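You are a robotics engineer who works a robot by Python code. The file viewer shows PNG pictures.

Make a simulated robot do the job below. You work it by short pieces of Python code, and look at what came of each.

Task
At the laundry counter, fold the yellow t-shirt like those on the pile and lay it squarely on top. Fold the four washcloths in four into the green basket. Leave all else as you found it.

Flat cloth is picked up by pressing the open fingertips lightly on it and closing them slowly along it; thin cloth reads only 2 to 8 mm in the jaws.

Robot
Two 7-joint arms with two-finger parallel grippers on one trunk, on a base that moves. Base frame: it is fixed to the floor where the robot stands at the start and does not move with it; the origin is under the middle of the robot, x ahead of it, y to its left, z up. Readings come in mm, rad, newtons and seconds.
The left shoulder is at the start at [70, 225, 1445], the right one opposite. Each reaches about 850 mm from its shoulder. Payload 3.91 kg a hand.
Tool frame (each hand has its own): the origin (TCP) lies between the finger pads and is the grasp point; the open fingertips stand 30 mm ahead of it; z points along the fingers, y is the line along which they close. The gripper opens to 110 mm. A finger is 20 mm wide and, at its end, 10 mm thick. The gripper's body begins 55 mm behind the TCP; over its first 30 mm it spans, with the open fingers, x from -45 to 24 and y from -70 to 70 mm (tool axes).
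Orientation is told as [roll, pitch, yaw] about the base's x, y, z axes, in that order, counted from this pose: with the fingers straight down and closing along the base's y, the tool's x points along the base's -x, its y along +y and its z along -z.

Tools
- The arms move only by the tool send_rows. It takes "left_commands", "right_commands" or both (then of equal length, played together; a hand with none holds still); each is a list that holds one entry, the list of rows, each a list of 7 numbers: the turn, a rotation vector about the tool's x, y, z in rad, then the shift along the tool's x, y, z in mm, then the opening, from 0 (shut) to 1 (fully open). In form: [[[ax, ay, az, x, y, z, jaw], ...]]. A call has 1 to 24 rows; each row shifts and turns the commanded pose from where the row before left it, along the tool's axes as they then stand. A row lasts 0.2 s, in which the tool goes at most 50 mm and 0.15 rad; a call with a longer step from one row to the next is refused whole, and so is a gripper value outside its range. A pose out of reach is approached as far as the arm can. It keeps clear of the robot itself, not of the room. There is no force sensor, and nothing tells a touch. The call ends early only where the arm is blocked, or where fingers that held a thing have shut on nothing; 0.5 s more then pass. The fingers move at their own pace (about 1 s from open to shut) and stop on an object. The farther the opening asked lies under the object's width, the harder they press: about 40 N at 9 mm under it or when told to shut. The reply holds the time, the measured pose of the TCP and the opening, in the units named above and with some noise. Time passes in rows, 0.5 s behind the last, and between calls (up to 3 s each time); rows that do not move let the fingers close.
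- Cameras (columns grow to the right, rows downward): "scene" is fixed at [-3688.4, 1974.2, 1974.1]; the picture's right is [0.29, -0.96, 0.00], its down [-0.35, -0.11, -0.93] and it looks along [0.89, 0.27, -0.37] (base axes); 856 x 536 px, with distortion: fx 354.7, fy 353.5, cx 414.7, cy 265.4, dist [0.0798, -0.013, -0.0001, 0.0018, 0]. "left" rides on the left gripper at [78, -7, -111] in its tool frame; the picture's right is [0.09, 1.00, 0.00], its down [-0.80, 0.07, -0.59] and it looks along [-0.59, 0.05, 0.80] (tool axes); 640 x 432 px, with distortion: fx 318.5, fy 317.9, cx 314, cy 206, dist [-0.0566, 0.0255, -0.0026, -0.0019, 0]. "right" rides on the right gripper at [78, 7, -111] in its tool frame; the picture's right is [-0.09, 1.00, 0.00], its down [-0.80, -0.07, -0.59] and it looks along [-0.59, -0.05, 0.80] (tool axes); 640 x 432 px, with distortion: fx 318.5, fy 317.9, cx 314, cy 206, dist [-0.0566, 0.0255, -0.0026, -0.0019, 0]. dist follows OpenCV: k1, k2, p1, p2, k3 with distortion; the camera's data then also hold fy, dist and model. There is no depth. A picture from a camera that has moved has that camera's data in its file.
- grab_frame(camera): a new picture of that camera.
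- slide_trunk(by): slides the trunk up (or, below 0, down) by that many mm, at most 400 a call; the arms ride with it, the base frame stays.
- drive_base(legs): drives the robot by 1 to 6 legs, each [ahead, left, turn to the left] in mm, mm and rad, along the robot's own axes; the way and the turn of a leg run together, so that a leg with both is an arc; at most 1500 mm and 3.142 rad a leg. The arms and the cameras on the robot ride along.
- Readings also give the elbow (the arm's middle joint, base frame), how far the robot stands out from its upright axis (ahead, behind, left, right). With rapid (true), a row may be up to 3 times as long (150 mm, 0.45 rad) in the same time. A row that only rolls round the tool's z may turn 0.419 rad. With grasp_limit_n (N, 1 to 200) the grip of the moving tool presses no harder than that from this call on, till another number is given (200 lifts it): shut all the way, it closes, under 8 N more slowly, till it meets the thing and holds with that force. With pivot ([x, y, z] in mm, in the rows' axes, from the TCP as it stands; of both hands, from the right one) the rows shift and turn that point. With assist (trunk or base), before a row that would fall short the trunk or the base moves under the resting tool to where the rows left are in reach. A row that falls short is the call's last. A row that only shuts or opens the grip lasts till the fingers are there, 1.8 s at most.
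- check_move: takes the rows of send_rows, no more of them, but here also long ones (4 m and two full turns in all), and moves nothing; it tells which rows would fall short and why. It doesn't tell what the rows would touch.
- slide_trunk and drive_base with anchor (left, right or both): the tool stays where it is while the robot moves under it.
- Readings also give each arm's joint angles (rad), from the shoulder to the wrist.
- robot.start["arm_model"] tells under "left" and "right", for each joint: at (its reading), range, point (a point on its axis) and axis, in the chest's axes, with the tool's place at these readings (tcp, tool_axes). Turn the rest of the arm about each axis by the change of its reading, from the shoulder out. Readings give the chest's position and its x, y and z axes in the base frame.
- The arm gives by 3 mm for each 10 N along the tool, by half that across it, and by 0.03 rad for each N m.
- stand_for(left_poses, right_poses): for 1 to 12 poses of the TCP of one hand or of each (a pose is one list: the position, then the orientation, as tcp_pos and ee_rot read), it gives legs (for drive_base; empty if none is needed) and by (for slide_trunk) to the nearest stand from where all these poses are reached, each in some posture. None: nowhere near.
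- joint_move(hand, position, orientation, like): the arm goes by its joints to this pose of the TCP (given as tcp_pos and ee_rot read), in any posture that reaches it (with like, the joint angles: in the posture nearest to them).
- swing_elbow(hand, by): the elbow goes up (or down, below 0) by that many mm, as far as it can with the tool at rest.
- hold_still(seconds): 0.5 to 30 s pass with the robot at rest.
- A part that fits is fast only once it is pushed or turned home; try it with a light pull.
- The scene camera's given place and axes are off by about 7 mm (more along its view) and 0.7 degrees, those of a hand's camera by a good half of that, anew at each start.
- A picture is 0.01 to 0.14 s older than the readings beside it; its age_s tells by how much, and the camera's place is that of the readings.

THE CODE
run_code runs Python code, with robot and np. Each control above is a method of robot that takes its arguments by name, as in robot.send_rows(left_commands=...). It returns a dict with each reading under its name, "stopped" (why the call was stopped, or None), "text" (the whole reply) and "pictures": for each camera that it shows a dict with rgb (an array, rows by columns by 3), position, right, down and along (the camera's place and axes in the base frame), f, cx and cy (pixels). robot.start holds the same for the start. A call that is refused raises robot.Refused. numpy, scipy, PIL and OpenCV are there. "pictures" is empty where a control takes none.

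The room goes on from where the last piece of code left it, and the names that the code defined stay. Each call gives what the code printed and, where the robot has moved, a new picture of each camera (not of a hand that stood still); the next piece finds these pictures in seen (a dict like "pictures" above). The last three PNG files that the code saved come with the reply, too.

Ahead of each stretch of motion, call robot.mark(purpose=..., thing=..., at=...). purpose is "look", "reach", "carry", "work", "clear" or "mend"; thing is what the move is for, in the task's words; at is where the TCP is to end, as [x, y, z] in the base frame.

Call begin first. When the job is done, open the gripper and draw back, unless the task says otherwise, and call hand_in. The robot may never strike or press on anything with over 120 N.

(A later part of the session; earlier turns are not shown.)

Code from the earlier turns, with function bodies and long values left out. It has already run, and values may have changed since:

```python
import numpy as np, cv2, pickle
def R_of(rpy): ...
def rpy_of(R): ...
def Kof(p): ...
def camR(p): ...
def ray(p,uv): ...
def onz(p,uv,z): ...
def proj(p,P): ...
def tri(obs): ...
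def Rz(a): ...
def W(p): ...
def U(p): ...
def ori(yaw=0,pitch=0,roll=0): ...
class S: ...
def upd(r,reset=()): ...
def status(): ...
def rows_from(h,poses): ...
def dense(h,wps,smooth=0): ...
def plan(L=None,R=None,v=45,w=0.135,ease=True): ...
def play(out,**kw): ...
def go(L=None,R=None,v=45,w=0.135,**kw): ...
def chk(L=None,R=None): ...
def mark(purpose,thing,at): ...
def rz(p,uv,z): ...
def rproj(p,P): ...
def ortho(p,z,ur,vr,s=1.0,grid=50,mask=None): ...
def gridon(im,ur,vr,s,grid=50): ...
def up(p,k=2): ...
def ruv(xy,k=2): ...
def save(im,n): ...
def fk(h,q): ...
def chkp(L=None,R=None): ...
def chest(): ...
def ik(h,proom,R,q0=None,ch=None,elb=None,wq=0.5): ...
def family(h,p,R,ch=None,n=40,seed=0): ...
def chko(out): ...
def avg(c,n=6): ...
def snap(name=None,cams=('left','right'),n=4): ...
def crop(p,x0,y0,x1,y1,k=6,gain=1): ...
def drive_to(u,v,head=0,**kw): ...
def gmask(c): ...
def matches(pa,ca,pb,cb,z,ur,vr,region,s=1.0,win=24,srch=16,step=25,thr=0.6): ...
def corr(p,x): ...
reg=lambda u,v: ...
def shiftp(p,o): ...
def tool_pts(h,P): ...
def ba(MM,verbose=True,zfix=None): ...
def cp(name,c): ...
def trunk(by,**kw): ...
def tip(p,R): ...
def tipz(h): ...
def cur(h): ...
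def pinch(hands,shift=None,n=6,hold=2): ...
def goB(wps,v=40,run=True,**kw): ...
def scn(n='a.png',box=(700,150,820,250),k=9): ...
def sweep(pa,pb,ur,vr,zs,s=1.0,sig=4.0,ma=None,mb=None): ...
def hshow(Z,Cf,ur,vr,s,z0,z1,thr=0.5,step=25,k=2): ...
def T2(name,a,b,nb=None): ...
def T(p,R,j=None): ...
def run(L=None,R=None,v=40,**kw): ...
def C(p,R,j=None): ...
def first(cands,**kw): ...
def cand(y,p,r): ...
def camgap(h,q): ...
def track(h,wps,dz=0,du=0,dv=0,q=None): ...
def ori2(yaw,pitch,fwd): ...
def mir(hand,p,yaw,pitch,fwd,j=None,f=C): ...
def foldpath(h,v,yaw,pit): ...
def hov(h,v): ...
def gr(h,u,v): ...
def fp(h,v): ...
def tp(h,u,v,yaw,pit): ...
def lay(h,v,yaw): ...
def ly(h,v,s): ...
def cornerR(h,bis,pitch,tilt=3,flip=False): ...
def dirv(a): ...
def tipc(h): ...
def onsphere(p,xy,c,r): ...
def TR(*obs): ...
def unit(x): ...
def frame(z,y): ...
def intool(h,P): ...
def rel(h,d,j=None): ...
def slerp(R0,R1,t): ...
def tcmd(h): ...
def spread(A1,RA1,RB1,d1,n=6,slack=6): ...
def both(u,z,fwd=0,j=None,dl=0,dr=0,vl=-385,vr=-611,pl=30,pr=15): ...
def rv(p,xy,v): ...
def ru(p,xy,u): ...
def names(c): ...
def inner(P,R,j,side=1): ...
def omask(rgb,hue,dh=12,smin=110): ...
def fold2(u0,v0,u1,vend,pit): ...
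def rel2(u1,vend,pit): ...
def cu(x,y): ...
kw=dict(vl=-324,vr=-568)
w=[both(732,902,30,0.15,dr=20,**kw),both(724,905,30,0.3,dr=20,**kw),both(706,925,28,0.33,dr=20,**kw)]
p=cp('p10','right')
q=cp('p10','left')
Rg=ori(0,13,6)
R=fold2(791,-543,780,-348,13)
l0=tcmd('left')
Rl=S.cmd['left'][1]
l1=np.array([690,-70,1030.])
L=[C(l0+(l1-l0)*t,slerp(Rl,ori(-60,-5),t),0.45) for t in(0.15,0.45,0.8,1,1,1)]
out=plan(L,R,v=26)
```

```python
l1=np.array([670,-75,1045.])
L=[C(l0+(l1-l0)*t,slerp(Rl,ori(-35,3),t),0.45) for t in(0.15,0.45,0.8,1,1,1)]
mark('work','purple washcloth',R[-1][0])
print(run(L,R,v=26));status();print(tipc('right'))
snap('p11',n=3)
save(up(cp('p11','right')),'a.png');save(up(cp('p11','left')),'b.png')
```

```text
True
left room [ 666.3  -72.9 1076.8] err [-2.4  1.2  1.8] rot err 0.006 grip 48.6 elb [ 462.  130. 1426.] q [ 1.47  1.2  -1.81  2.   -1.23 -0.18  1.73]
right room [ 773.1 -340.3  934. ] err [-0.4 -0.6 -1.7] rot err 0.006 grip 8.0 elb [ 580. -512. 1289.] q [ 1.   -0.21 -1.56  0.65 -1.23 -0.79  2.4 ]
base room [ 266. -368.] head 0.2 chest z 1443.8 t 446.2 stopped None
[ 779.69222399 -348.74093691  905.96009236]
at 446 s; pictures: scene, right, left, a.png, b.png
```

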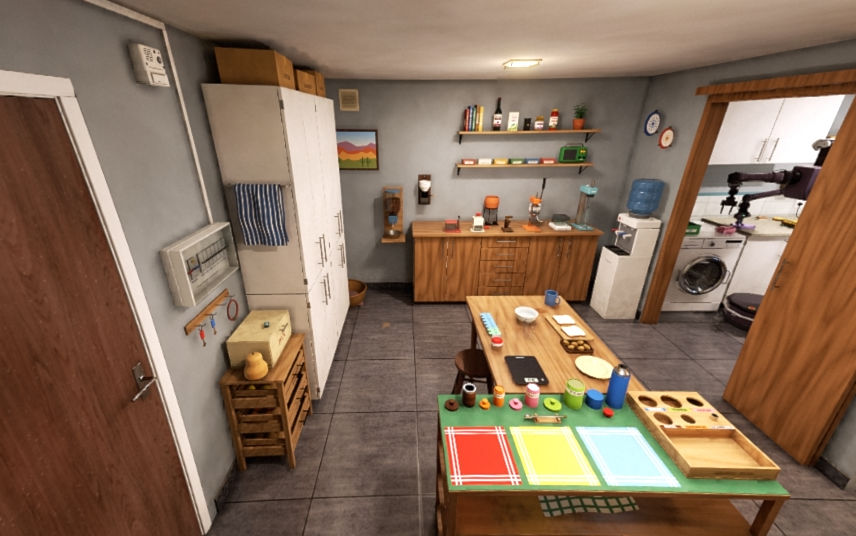

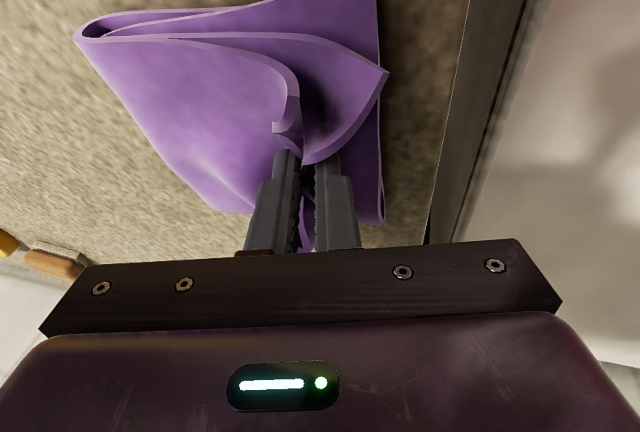

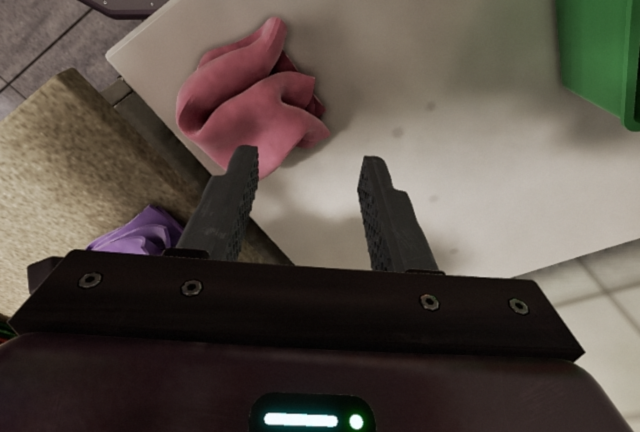

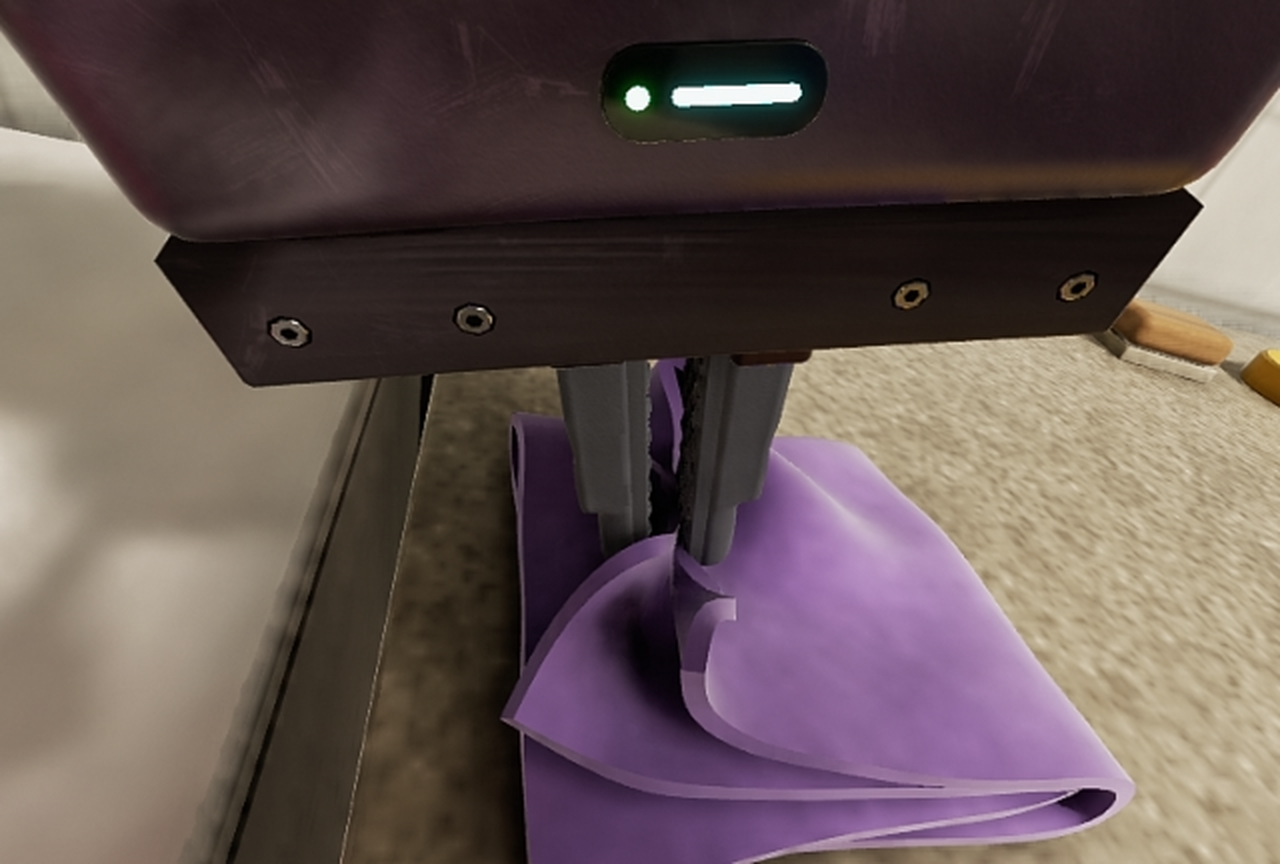

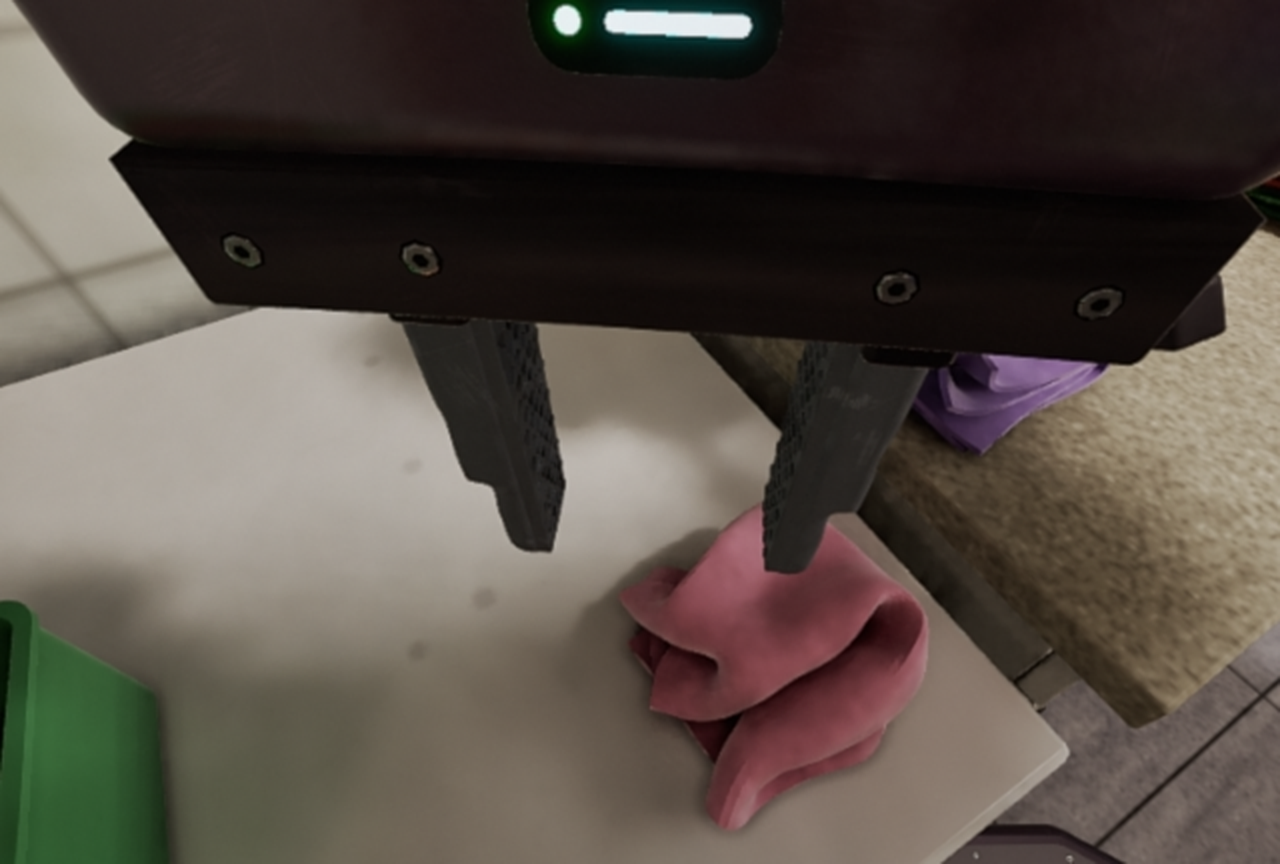

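```python
R=[C([778,-344,907],ori(0,13,-15),0.2),C([775,-337,907],ori(0,13,-12),0.36),C([775,-311,906.5],ori(0,13,-6),0.36),C([775,-298,920],ori(0,13,0),0.36),C([768,-325,955],ori(0,14,8),0.36),C([745,-470,1000],ori(15,18,8),0.36),C([715,-590,1035],ori(45,35,3),0.36),C([690,-640,1042],ori(58,48,0),0.36),C([690,-645,1042],ori(60,50,0),0.36)]
l0=tcmd('left');Rl=S.cmd['left'][1]
Rg=ori(0,12,10)
L=[C(l0,Rl,0.45)]*5+[C([695,-150,1040],ori(-22,8,0),0.45),C([740,-290,1000],ori(-8,10,4),0.45),C([760,-395,950],ori(0,12,8),0.45),C([765,-415,928],Rg,0.45)]
out=plan(L,R,v=[2,3,12,20,30,45,45,40,25]);t=chko(out);print(len(out['left']),t[:300])
o2=plan(L+[C([768,-420,888],Rg,0.45)],R+R[-1:],v=48,w=0.14,ease=False);print(len(o2['left']),chko(o2)[:300])
```

```text
26 every row is in reach
20 every row is in reach
at 446 s; pictures: scene
```

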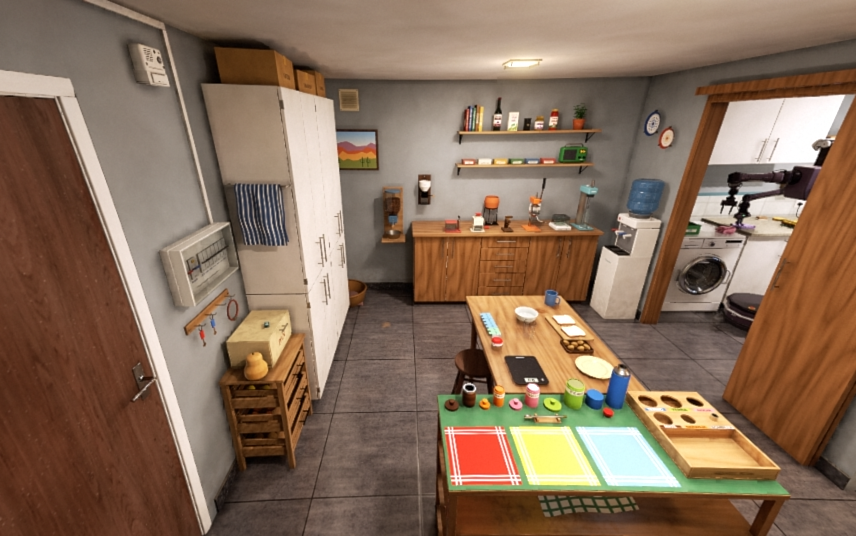

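```python
mark('reach','purple washcloth',L[-1][0])
play(out);status();print(tipc('left'))
snap('p12',n=3)
p=cp('p12','left')
save(ortho(p,894,(670,900),(-500,-260),3.5,25),'d.png')
```

```text
left room [ 755.9 -421.6  957.8] err [-2.9 -1.4  0.9] rot err 0.005 grip 48.6 elb [ 602. -218. 1328.] q [ 1.18 -0.19 -1.84  0.87 -1.23 -0.44  2.68]
right room [ 678.9 -665.7 1060.4] err [ 0.4 -0.8 -0.9] rot err 0.005 grip 39.1 elb [ 356. -892. 1426.] q [ 0.84  1.54 -1.56  1.89 -0.24  0.39  0.84]
base room [ 266. -368.] head 0.2 chest z 1444.6 t 453.2 stopped None
[ 761.99417241 -416.37426974  928.88280816]
at 453 s; pictures: scene, right, left, d.png
```

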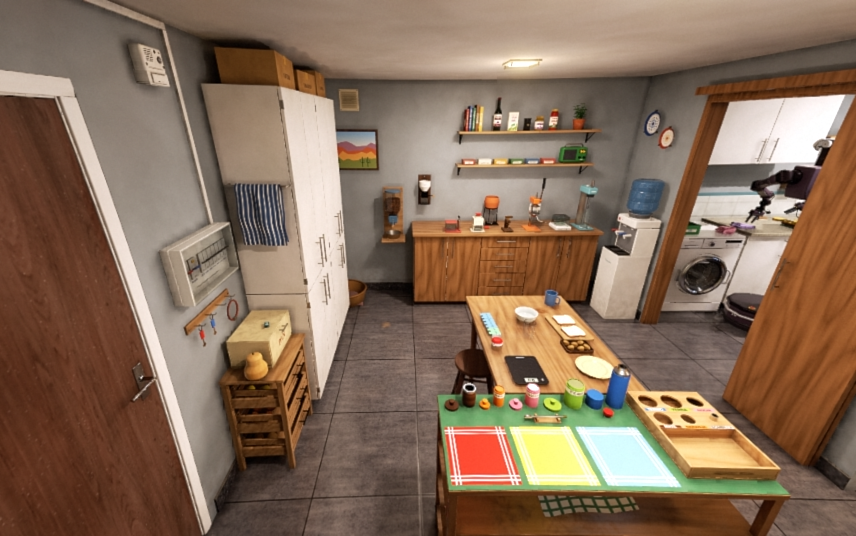

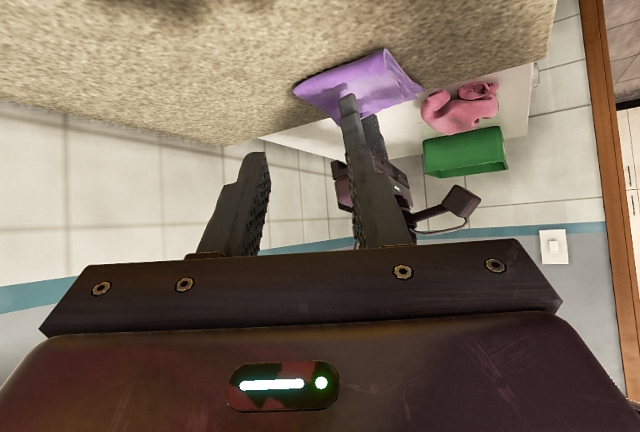

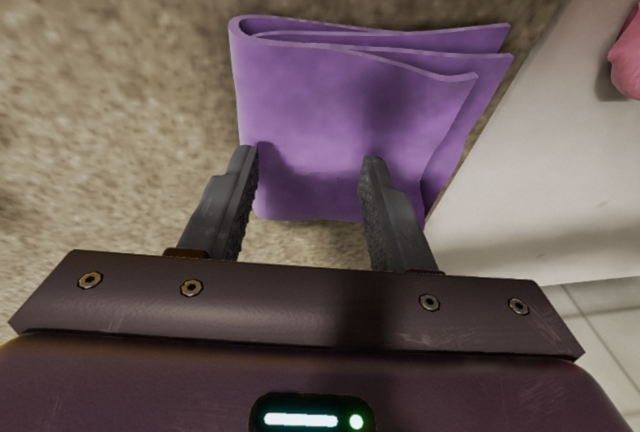

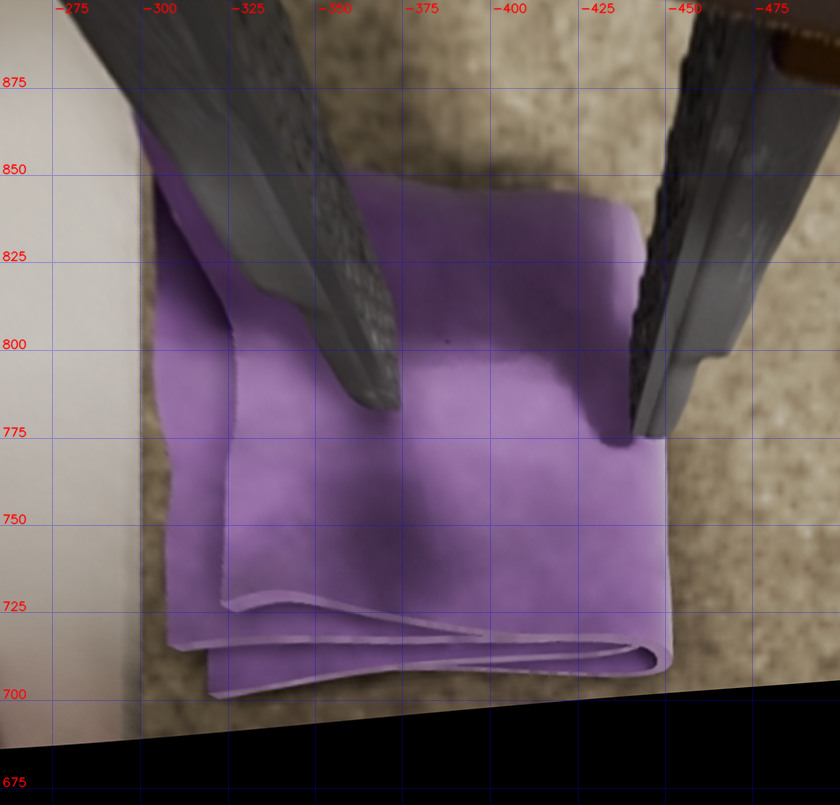

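```python
Rg=ori(0,12,10)
print(run([C([763,-428,905],Rg,0.45),C([763,-428,887.5],Rg,0.45)],None,v=[15,10]));print(tipc('left'))
mark('carry','purple washcloth',[712,258,1130])
pinch(['left'],{'left':[0,21,1.5]},7);status();print(tipc('left'))
snap('p13',n=2)
save(crop(cp('p13','left'),140,320,940,864,4),'e.png')
```

```text
True
[ 760.42001259 -429.18490455  889.89827669]
left room [ 753.4 -415.2  921.7] err [-3.5 -3.   3.8] rot err 0.004 grip 9.0 elb [ 588. -217. 1300.] q [ 1.06 -0.19 -1.78  0.77 -1.16 -0.54  2.54]
right room [ 678.5 -665.9 1060.7] err [-0.  -1.  -0.6] rot err 0.005 grip 39.1 elb [ 356. -892. 1425.] q [ 0.84  1.54 -1.56  1.89 -0.25  0.39  0.85]
base room [ 266. -368.] head 0.2 chest z 1444.0 t 456.3 stopped None
[ 759.42289607 -410.00994997  892.77770981]
at 456 s; pictures: scene, left, e.png
```

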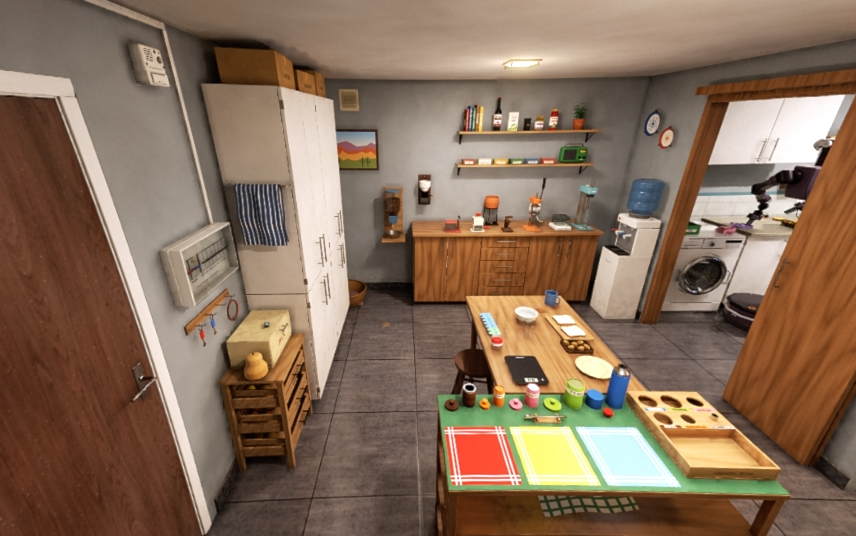

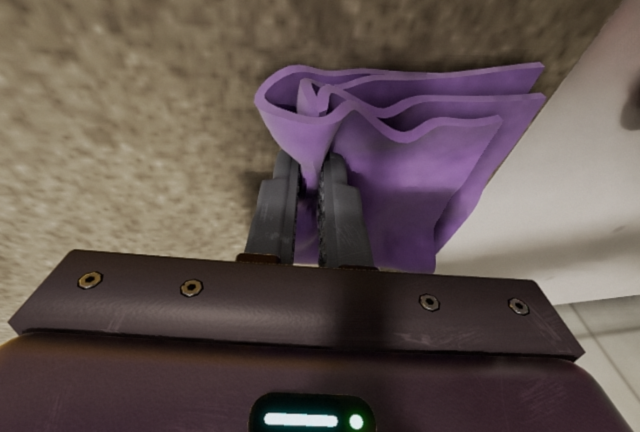

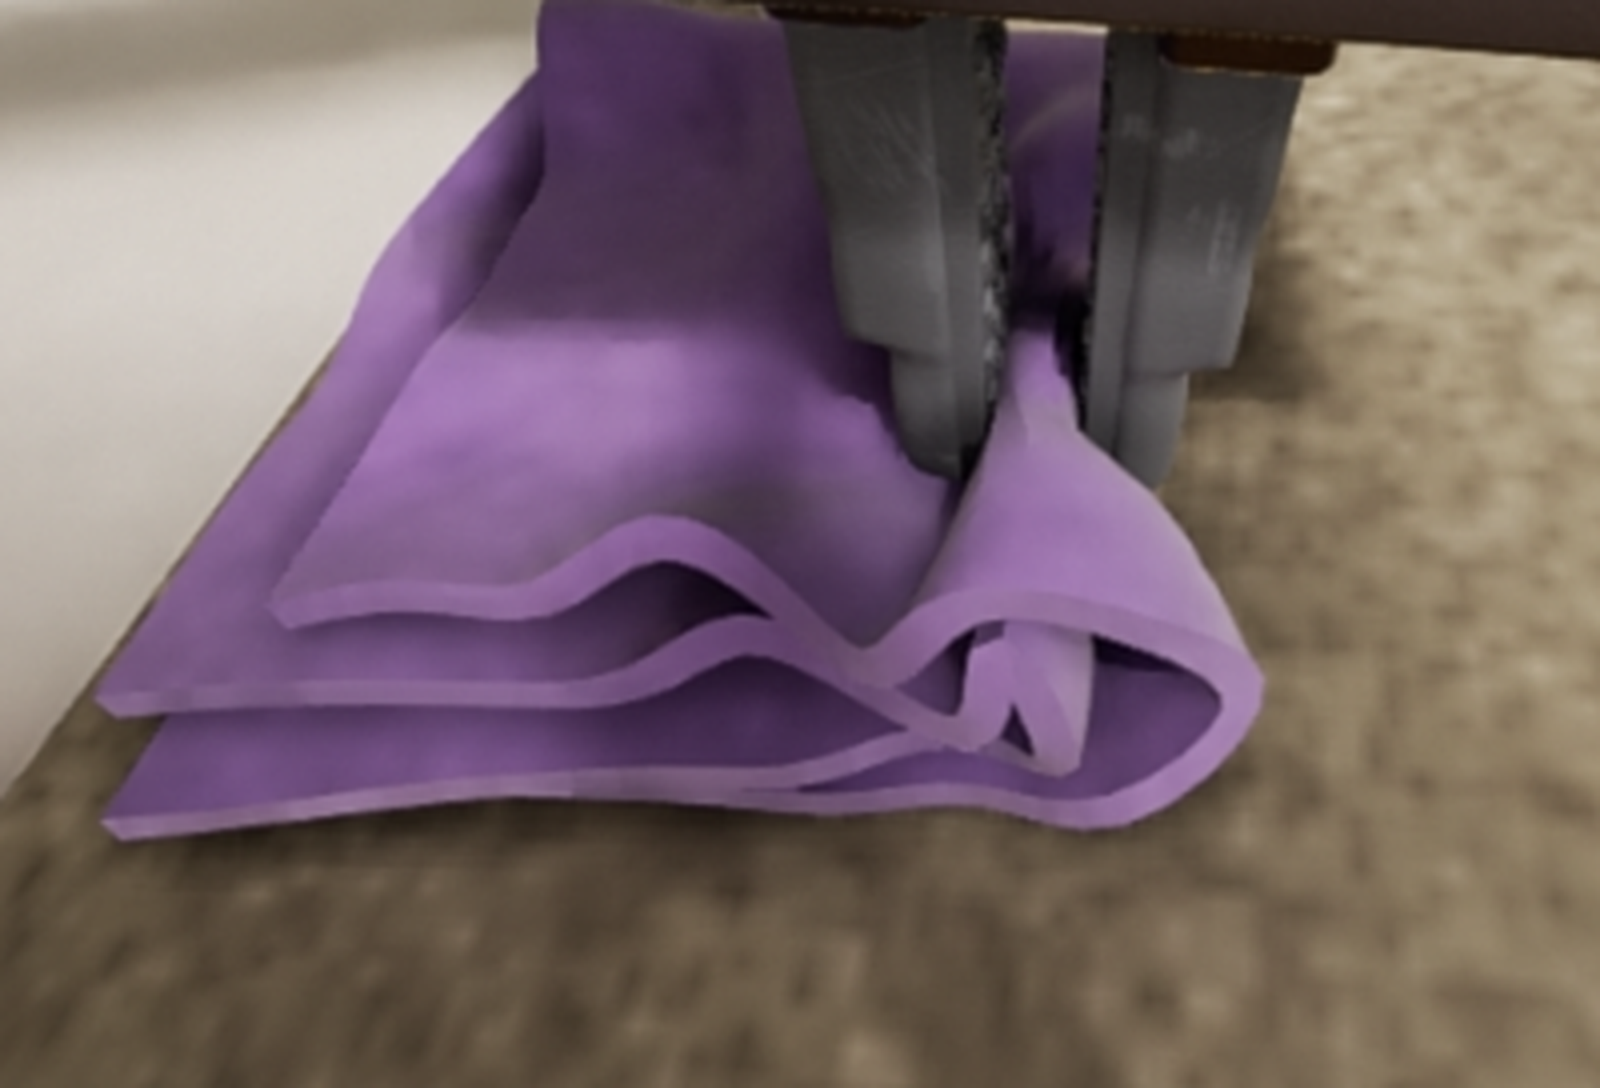

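```python
L=[C([763,-398,925],ori(0,12,7)),C([755,-360,985],ori(0,13,2)),C([742,-300,1055],ori(0,14,0)),C([722,-150,1090],ori(3,14,0)),C([712,110,1097],ori(2,14,2)),C([712,232,1088],ori(0,14,5)),C([712,246,1045],ori(0,14,7))]
print(run(L,None,v=[15,28,35,42,42,30,18]));status()
snap('p14',('left',),n=1)
p=cp('p14','left')
im=crop(p,300,300,1100,864,4).astype(float)/255
save((np.clip(im*1.6,0,1)**0.7*255).astype(np.uint8),'a.png')
```

```text
True
left room [ 702.7  242.6 1076.1] err [-2.1  0.3  2.2] rot err 0.008 grip 8.2 elb [ 375.  155. 1432.] q [ 1.37  1.5  -1.73  1.37 -0.96 -0.04  1.47]
right room [ 678.7 -664.4 1061.4] err [0.1 0.5 0.1] rot err 0.004 grip 39.1 elb [ 356. -892. 1425.] q [ 0.9   1.54 -1.62  1.88 -0.26  0.4   0.84]
base room [ 266. -368.] head 0.2 chest z 1443.0 t 463.2 stopped None
at 464 s; pictures: scene, left, a.png
```

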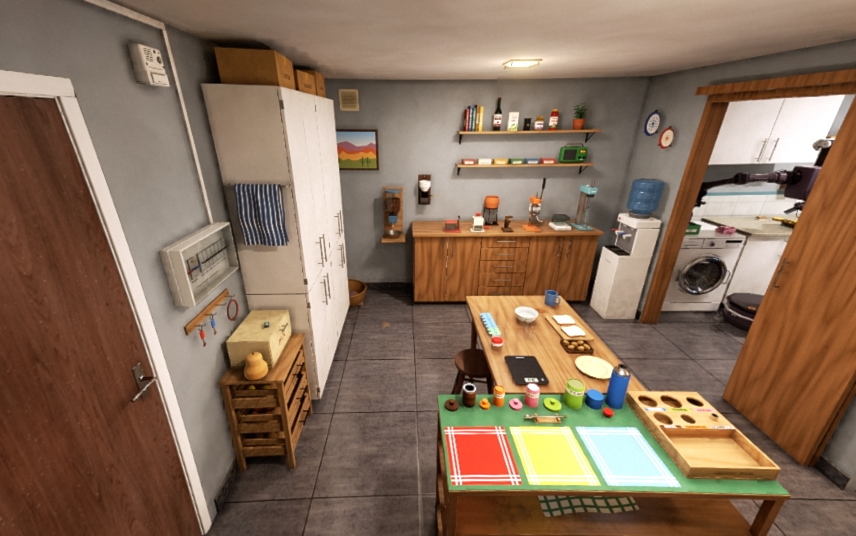

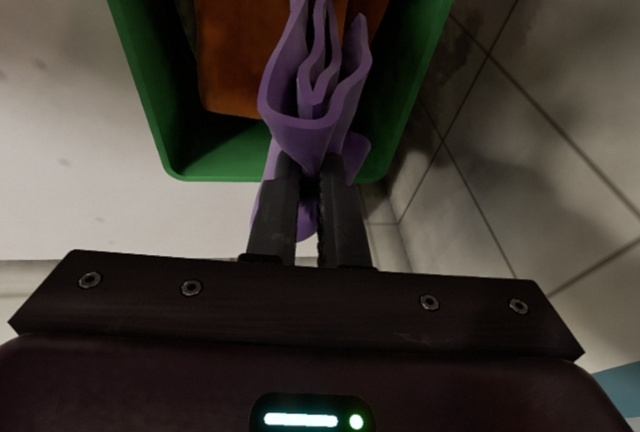

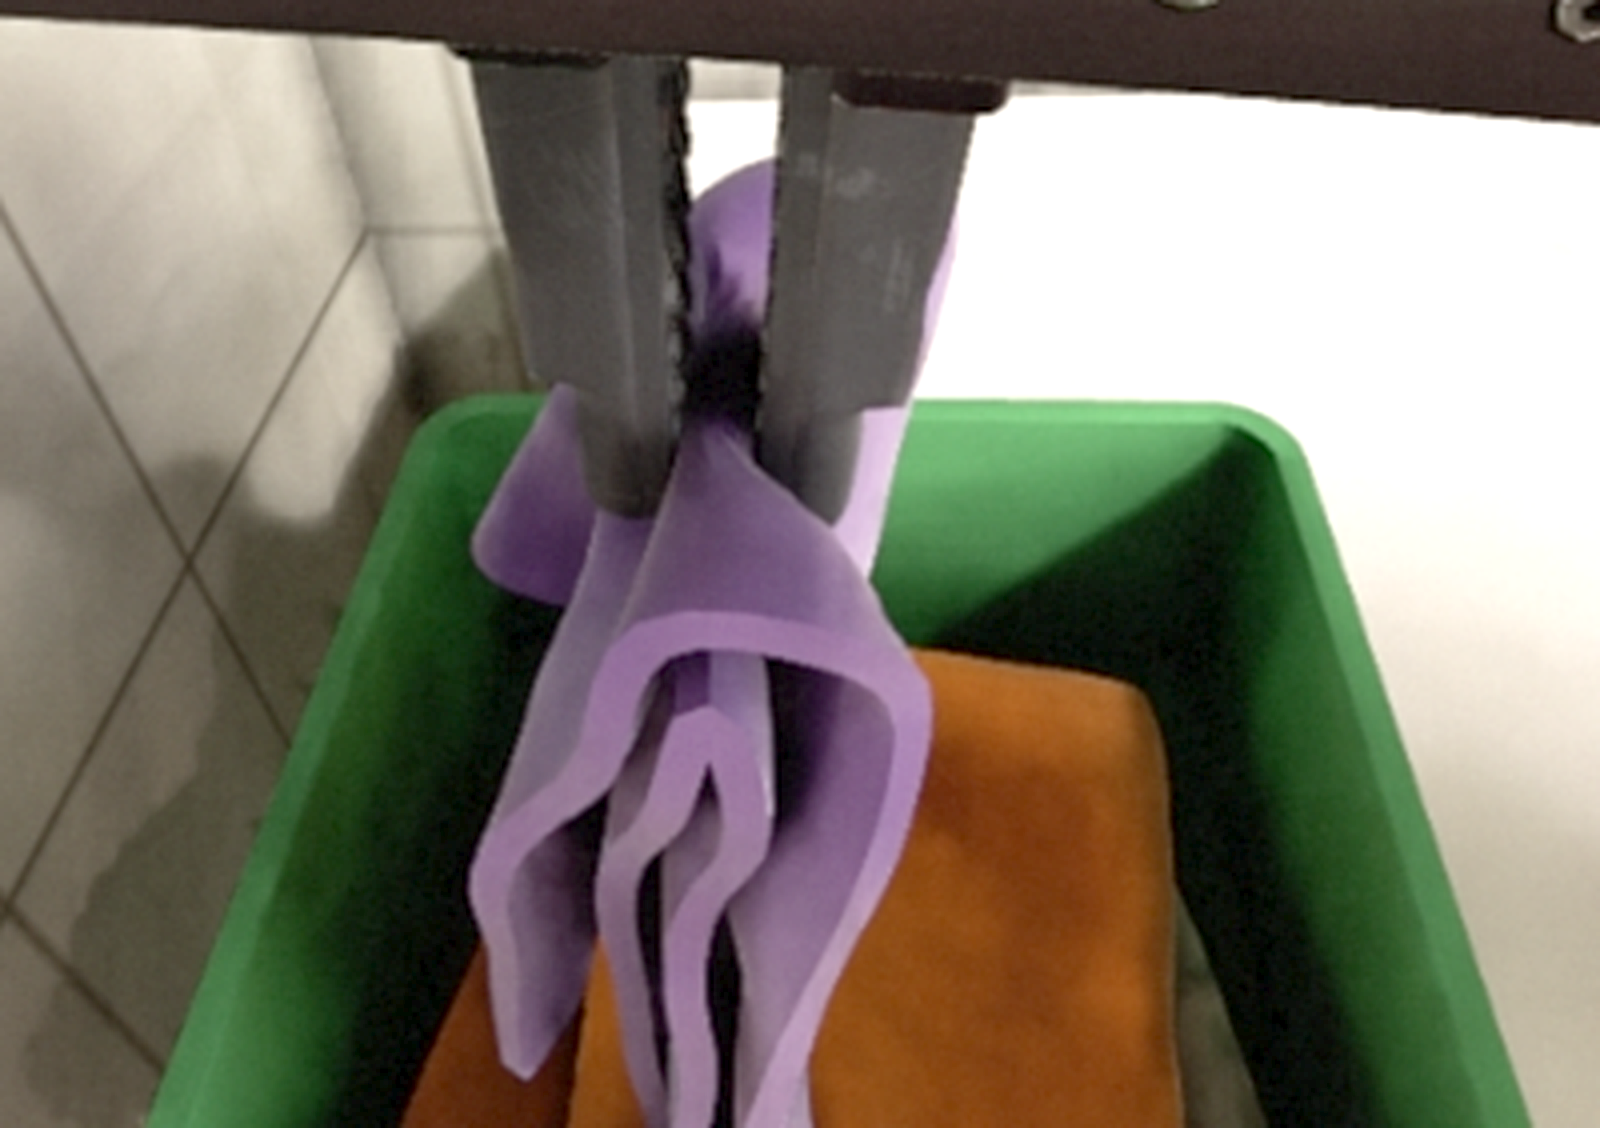

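```python
L=[C([712,254,1034],ori(0,13,8)),C([712,298,1028],ori(0,13,16)),C([712,285,1003],ori(0,12,18)),C([712,256,969],ori(0,12,16)),C([712,226,935],ori(0,12,12)),C([712,208,910],ori(0,12,8))]
mark('carry','purple washcloth',L[-1][0])
print(run(L,None,v=[14,18,14,18,18,12]));status()
snap('p15',('left',),n=6)
p=cp('p15','left')
im=crop(p,100,300,900,864,4).astype(float)/255
save((np.clip(im*2.0,0,1)**0.6*255).astype(np.uint8),'a.png')
```

```text
True
left room [703.1 204.5 942.1] err [-2.7  0.7  3. ] rot err 0.004 grip 7.9 elb [ 437.  135. 1393.] q [ 1.14  1.24 -1.92  1.21 -0.61 -0.04  1.63]
right room [ 678.7 -664.  1061.6] err [0.2 0.9 0.3] rot err 0.004 grip 39.1 elb [ 358. -891. 1427.] q [ 0.9   1.54 -1.62  1.88 -0.25  0.4   0.84]
base room [ 266. -368.] head 0.2 chest z 1447.0 t 468.4 stopped None
at 469 s; pictures: scene, left, a.png
```

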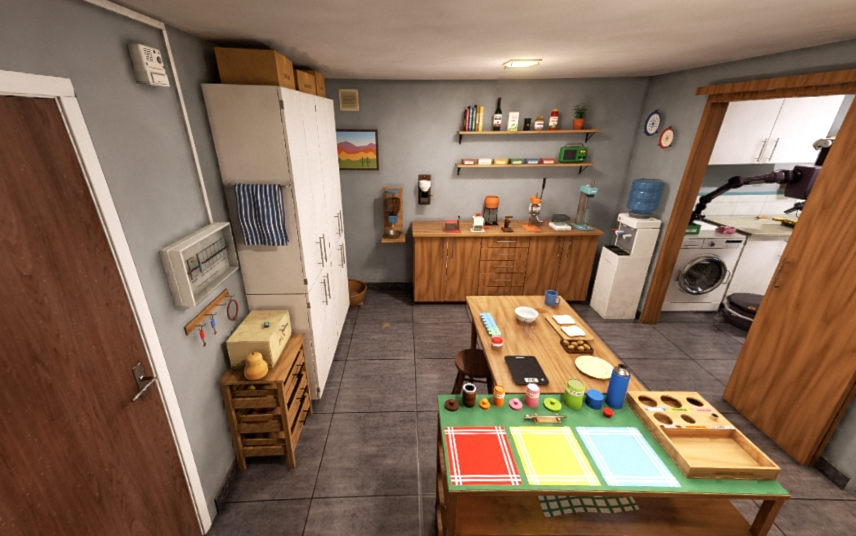

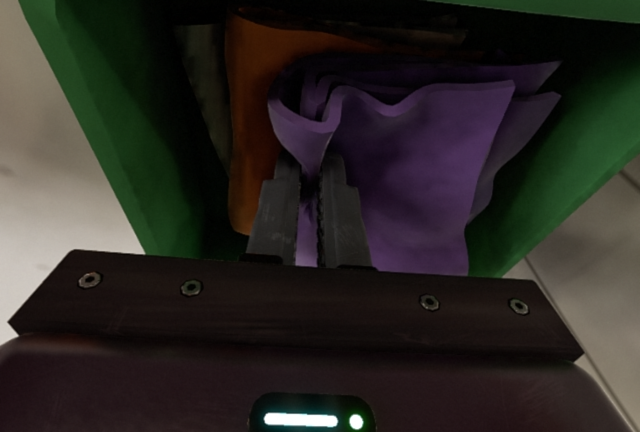

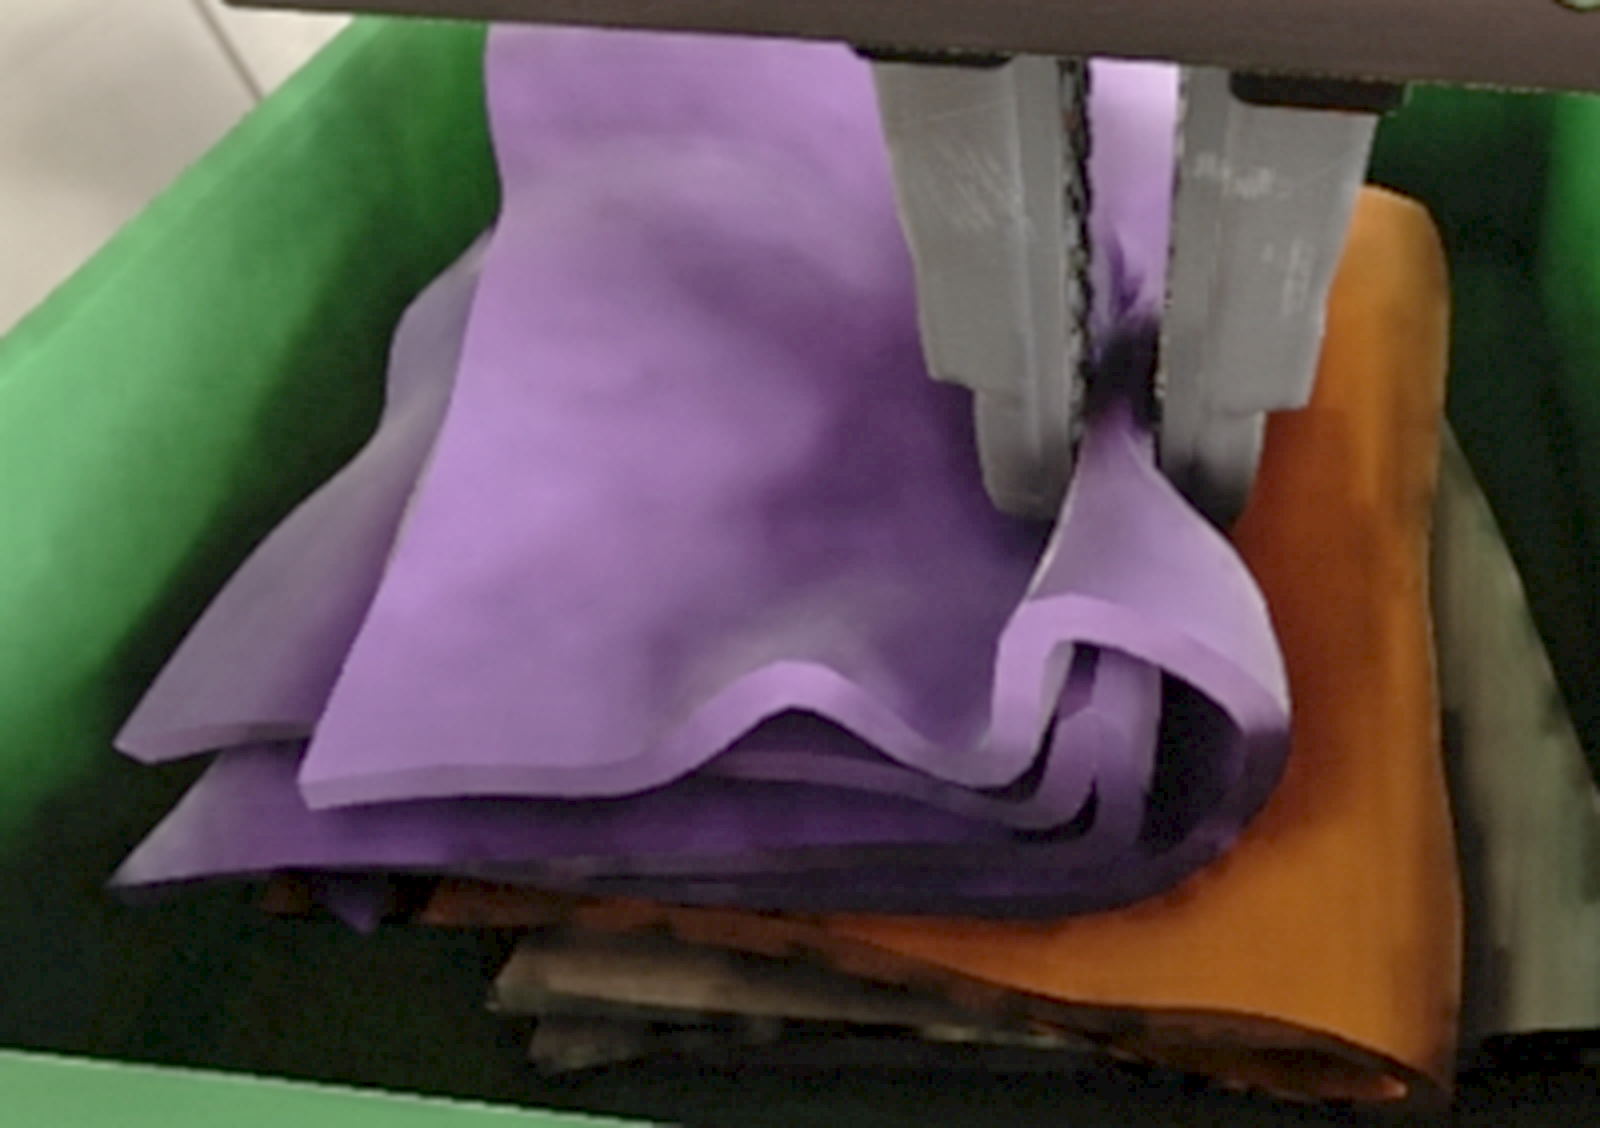

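```python
snap('p16',('left',),n=12)
p=cp('p16','left')
im=crop(p,120,640,520,840,8).astype(float)/255
save((np.clip(im*3.0,0,1)**0.55*255).astype(np.uint8),'a.png')
def cu(x,y): return (100+x/2,300+y/2)
for z in(885,895,905): print(z,[rz(p,ruv(cu(*xy)),z)[0,:2].round(0) for xy in[(305,790),(120,745),(110,885),(365,930),(268,905),(425,920),(1290,720),(490,30)]])
```

```text
885 [array([673., 316.]), array([678., 349.]), array([659., 335.]), array([657., 297.]), array([658., 311.]), array([659., 290.]), array([691., 189.]), array([884., 402.])]
895 [array([668., 307.]), array([672., 337.]), array([655., 325.]), array([653., 289.]), array([655., 302.]), array([655., 282.]), array([685., 188.]), array([864., 386.])]
905 [array([664., 297.]), array([667., 326.]), array([652., 314.]), array([650., 281.]), array([651., 293.]), array([651., 275.]), array([679., 188.]), array([844., 371.])]
at 469 s; pictures: a.png
```

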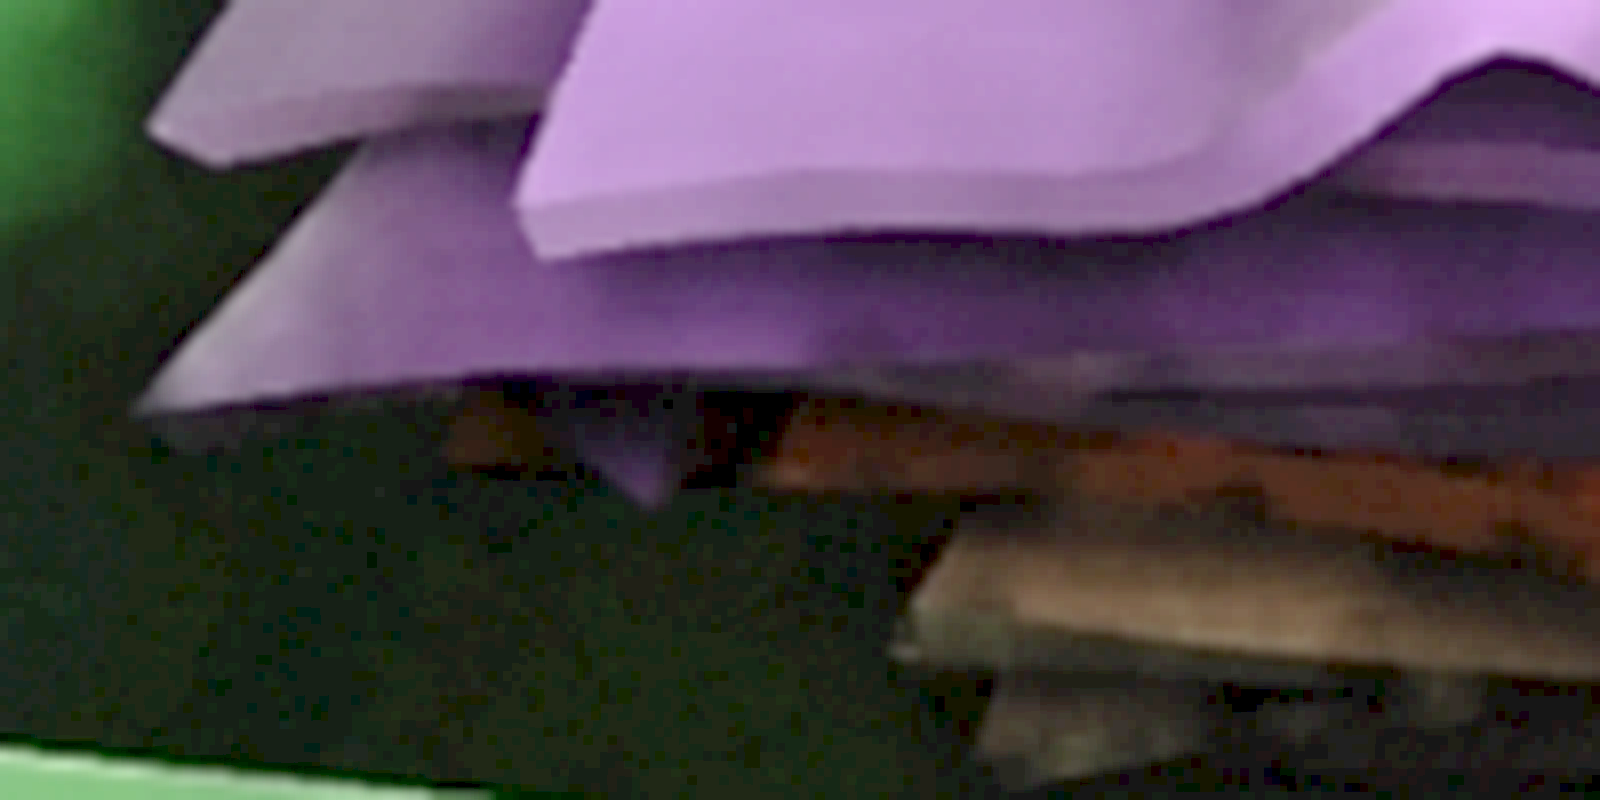

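```python
L=[C([708,195,912],ori(0,12,7))]
print(run(L,None,v=6))
snap('p17',('left',),n=6)
L=[C([708,194,913],ori(0,11,6),0.18),C([708,193,914],ori(0,10,4),0.32),C([708,195,950],ori(0,7,2),0.32),C([700,190,985],ori(-4,3,0),0.32),C([690,165,1000],ori(-12,0,0),0.3)]
mark('clear','purple washcloth',L[-1][0])
print(run(L,None,v=[1,1,18,28,25]));status()
snap('p18',('left',),n=6)
p=cp('p18','left')
im=crop(cp('p17','left'),100,600,900,864,4).astype(float)/255
save((np.clip(im*2.5,0,1)**0.6*255).astype(np.uint8),'a.png')
save((np.clip(ortho(p,902,(610,850),(120,360),3.6,25)/255*2,0,1)**0.6*255).astype(np.uint8),'b.png')
```

```text
True
True
left room [ 688.3  165.  1032.4] err [-1.7 -0.   2.4] rot err 0.007 grip 32.4 elb [ 430.  142. 1423.] q [ 1.37  1.31 -1.83  1.32 -1.12  0.06  1.4 ]
right room [ 678.8 -664.1 1061.5] err [0.3 0.8 0.2] rot err 0.004 grip 39.1 elb [ 358. -891. 1427.] q [ 0.9   1.54 -1.62  1.88 -0.25  0.4   0.84]
base room [ 266. -368.] head 0.2 chest z 1447.0 t 472.6 stopped None
at 473 s; pictures: scene, left, a.png, b.png
```

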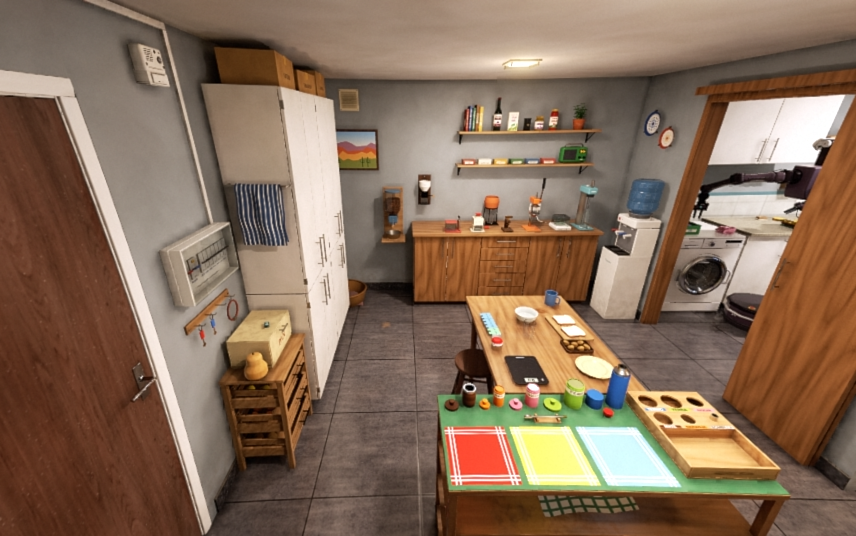

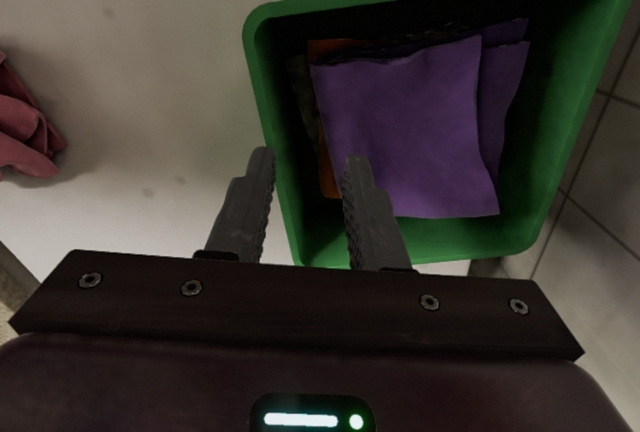

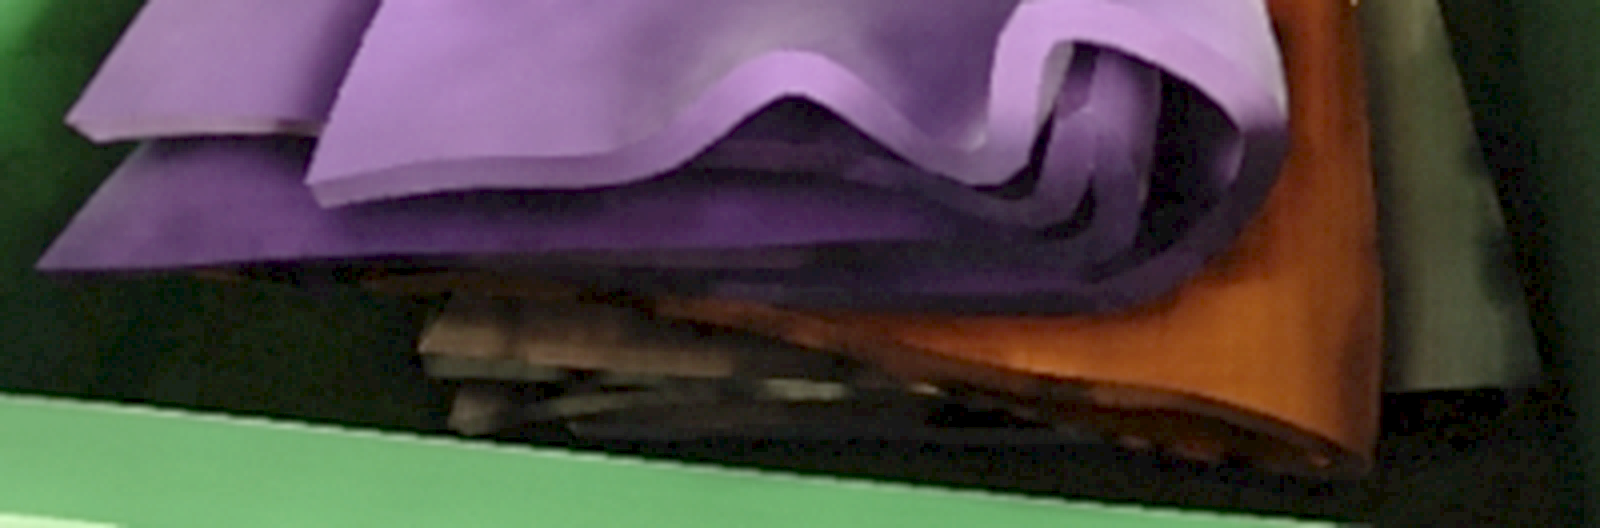

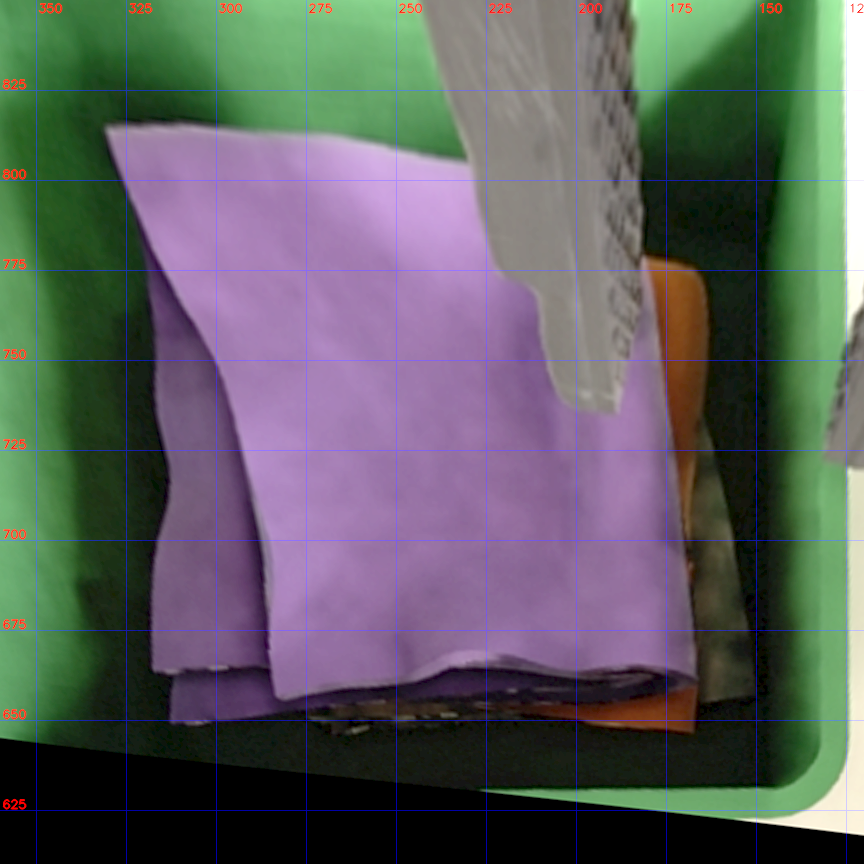

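```python
L=[C([682,90,990],ori(-40,3,0),0.34),C([672,-10,945],ori(-72,10,0),0.38)]
mark('reach','pink washcloth',L[-1][0])
print(run(L,None,v=35));status()
snap('k1',('left',),n=6)
p=cp('k1','left')
save(np.clip(up(p)*1.3,0,255).astype(np.uint8),'a.png')
```

```text
True
left room [667.7  -4.1 976.7] err [-2.7  0.9  2.2] rot err 0.006 grip 42.4 elb [ 446.  136. 1413.] q [ 1.38  1.24 -2.05  1.69 -0.8  -0.    0.72]
right room [ 678.7 -664.7 1061.4] err [0.2 0.2 0.1] rot err 0.004 grip 39.1 elb [ 357. -892. 1425.] q [ 0.9   1.54 -1.62  1.88 -0.25  0.4   0.84]
base room [ 266. -368.] head 0.2 chest z 1443.4 t 475.9 stopped None
at 476 s; pictures: scene, left, a.png
```

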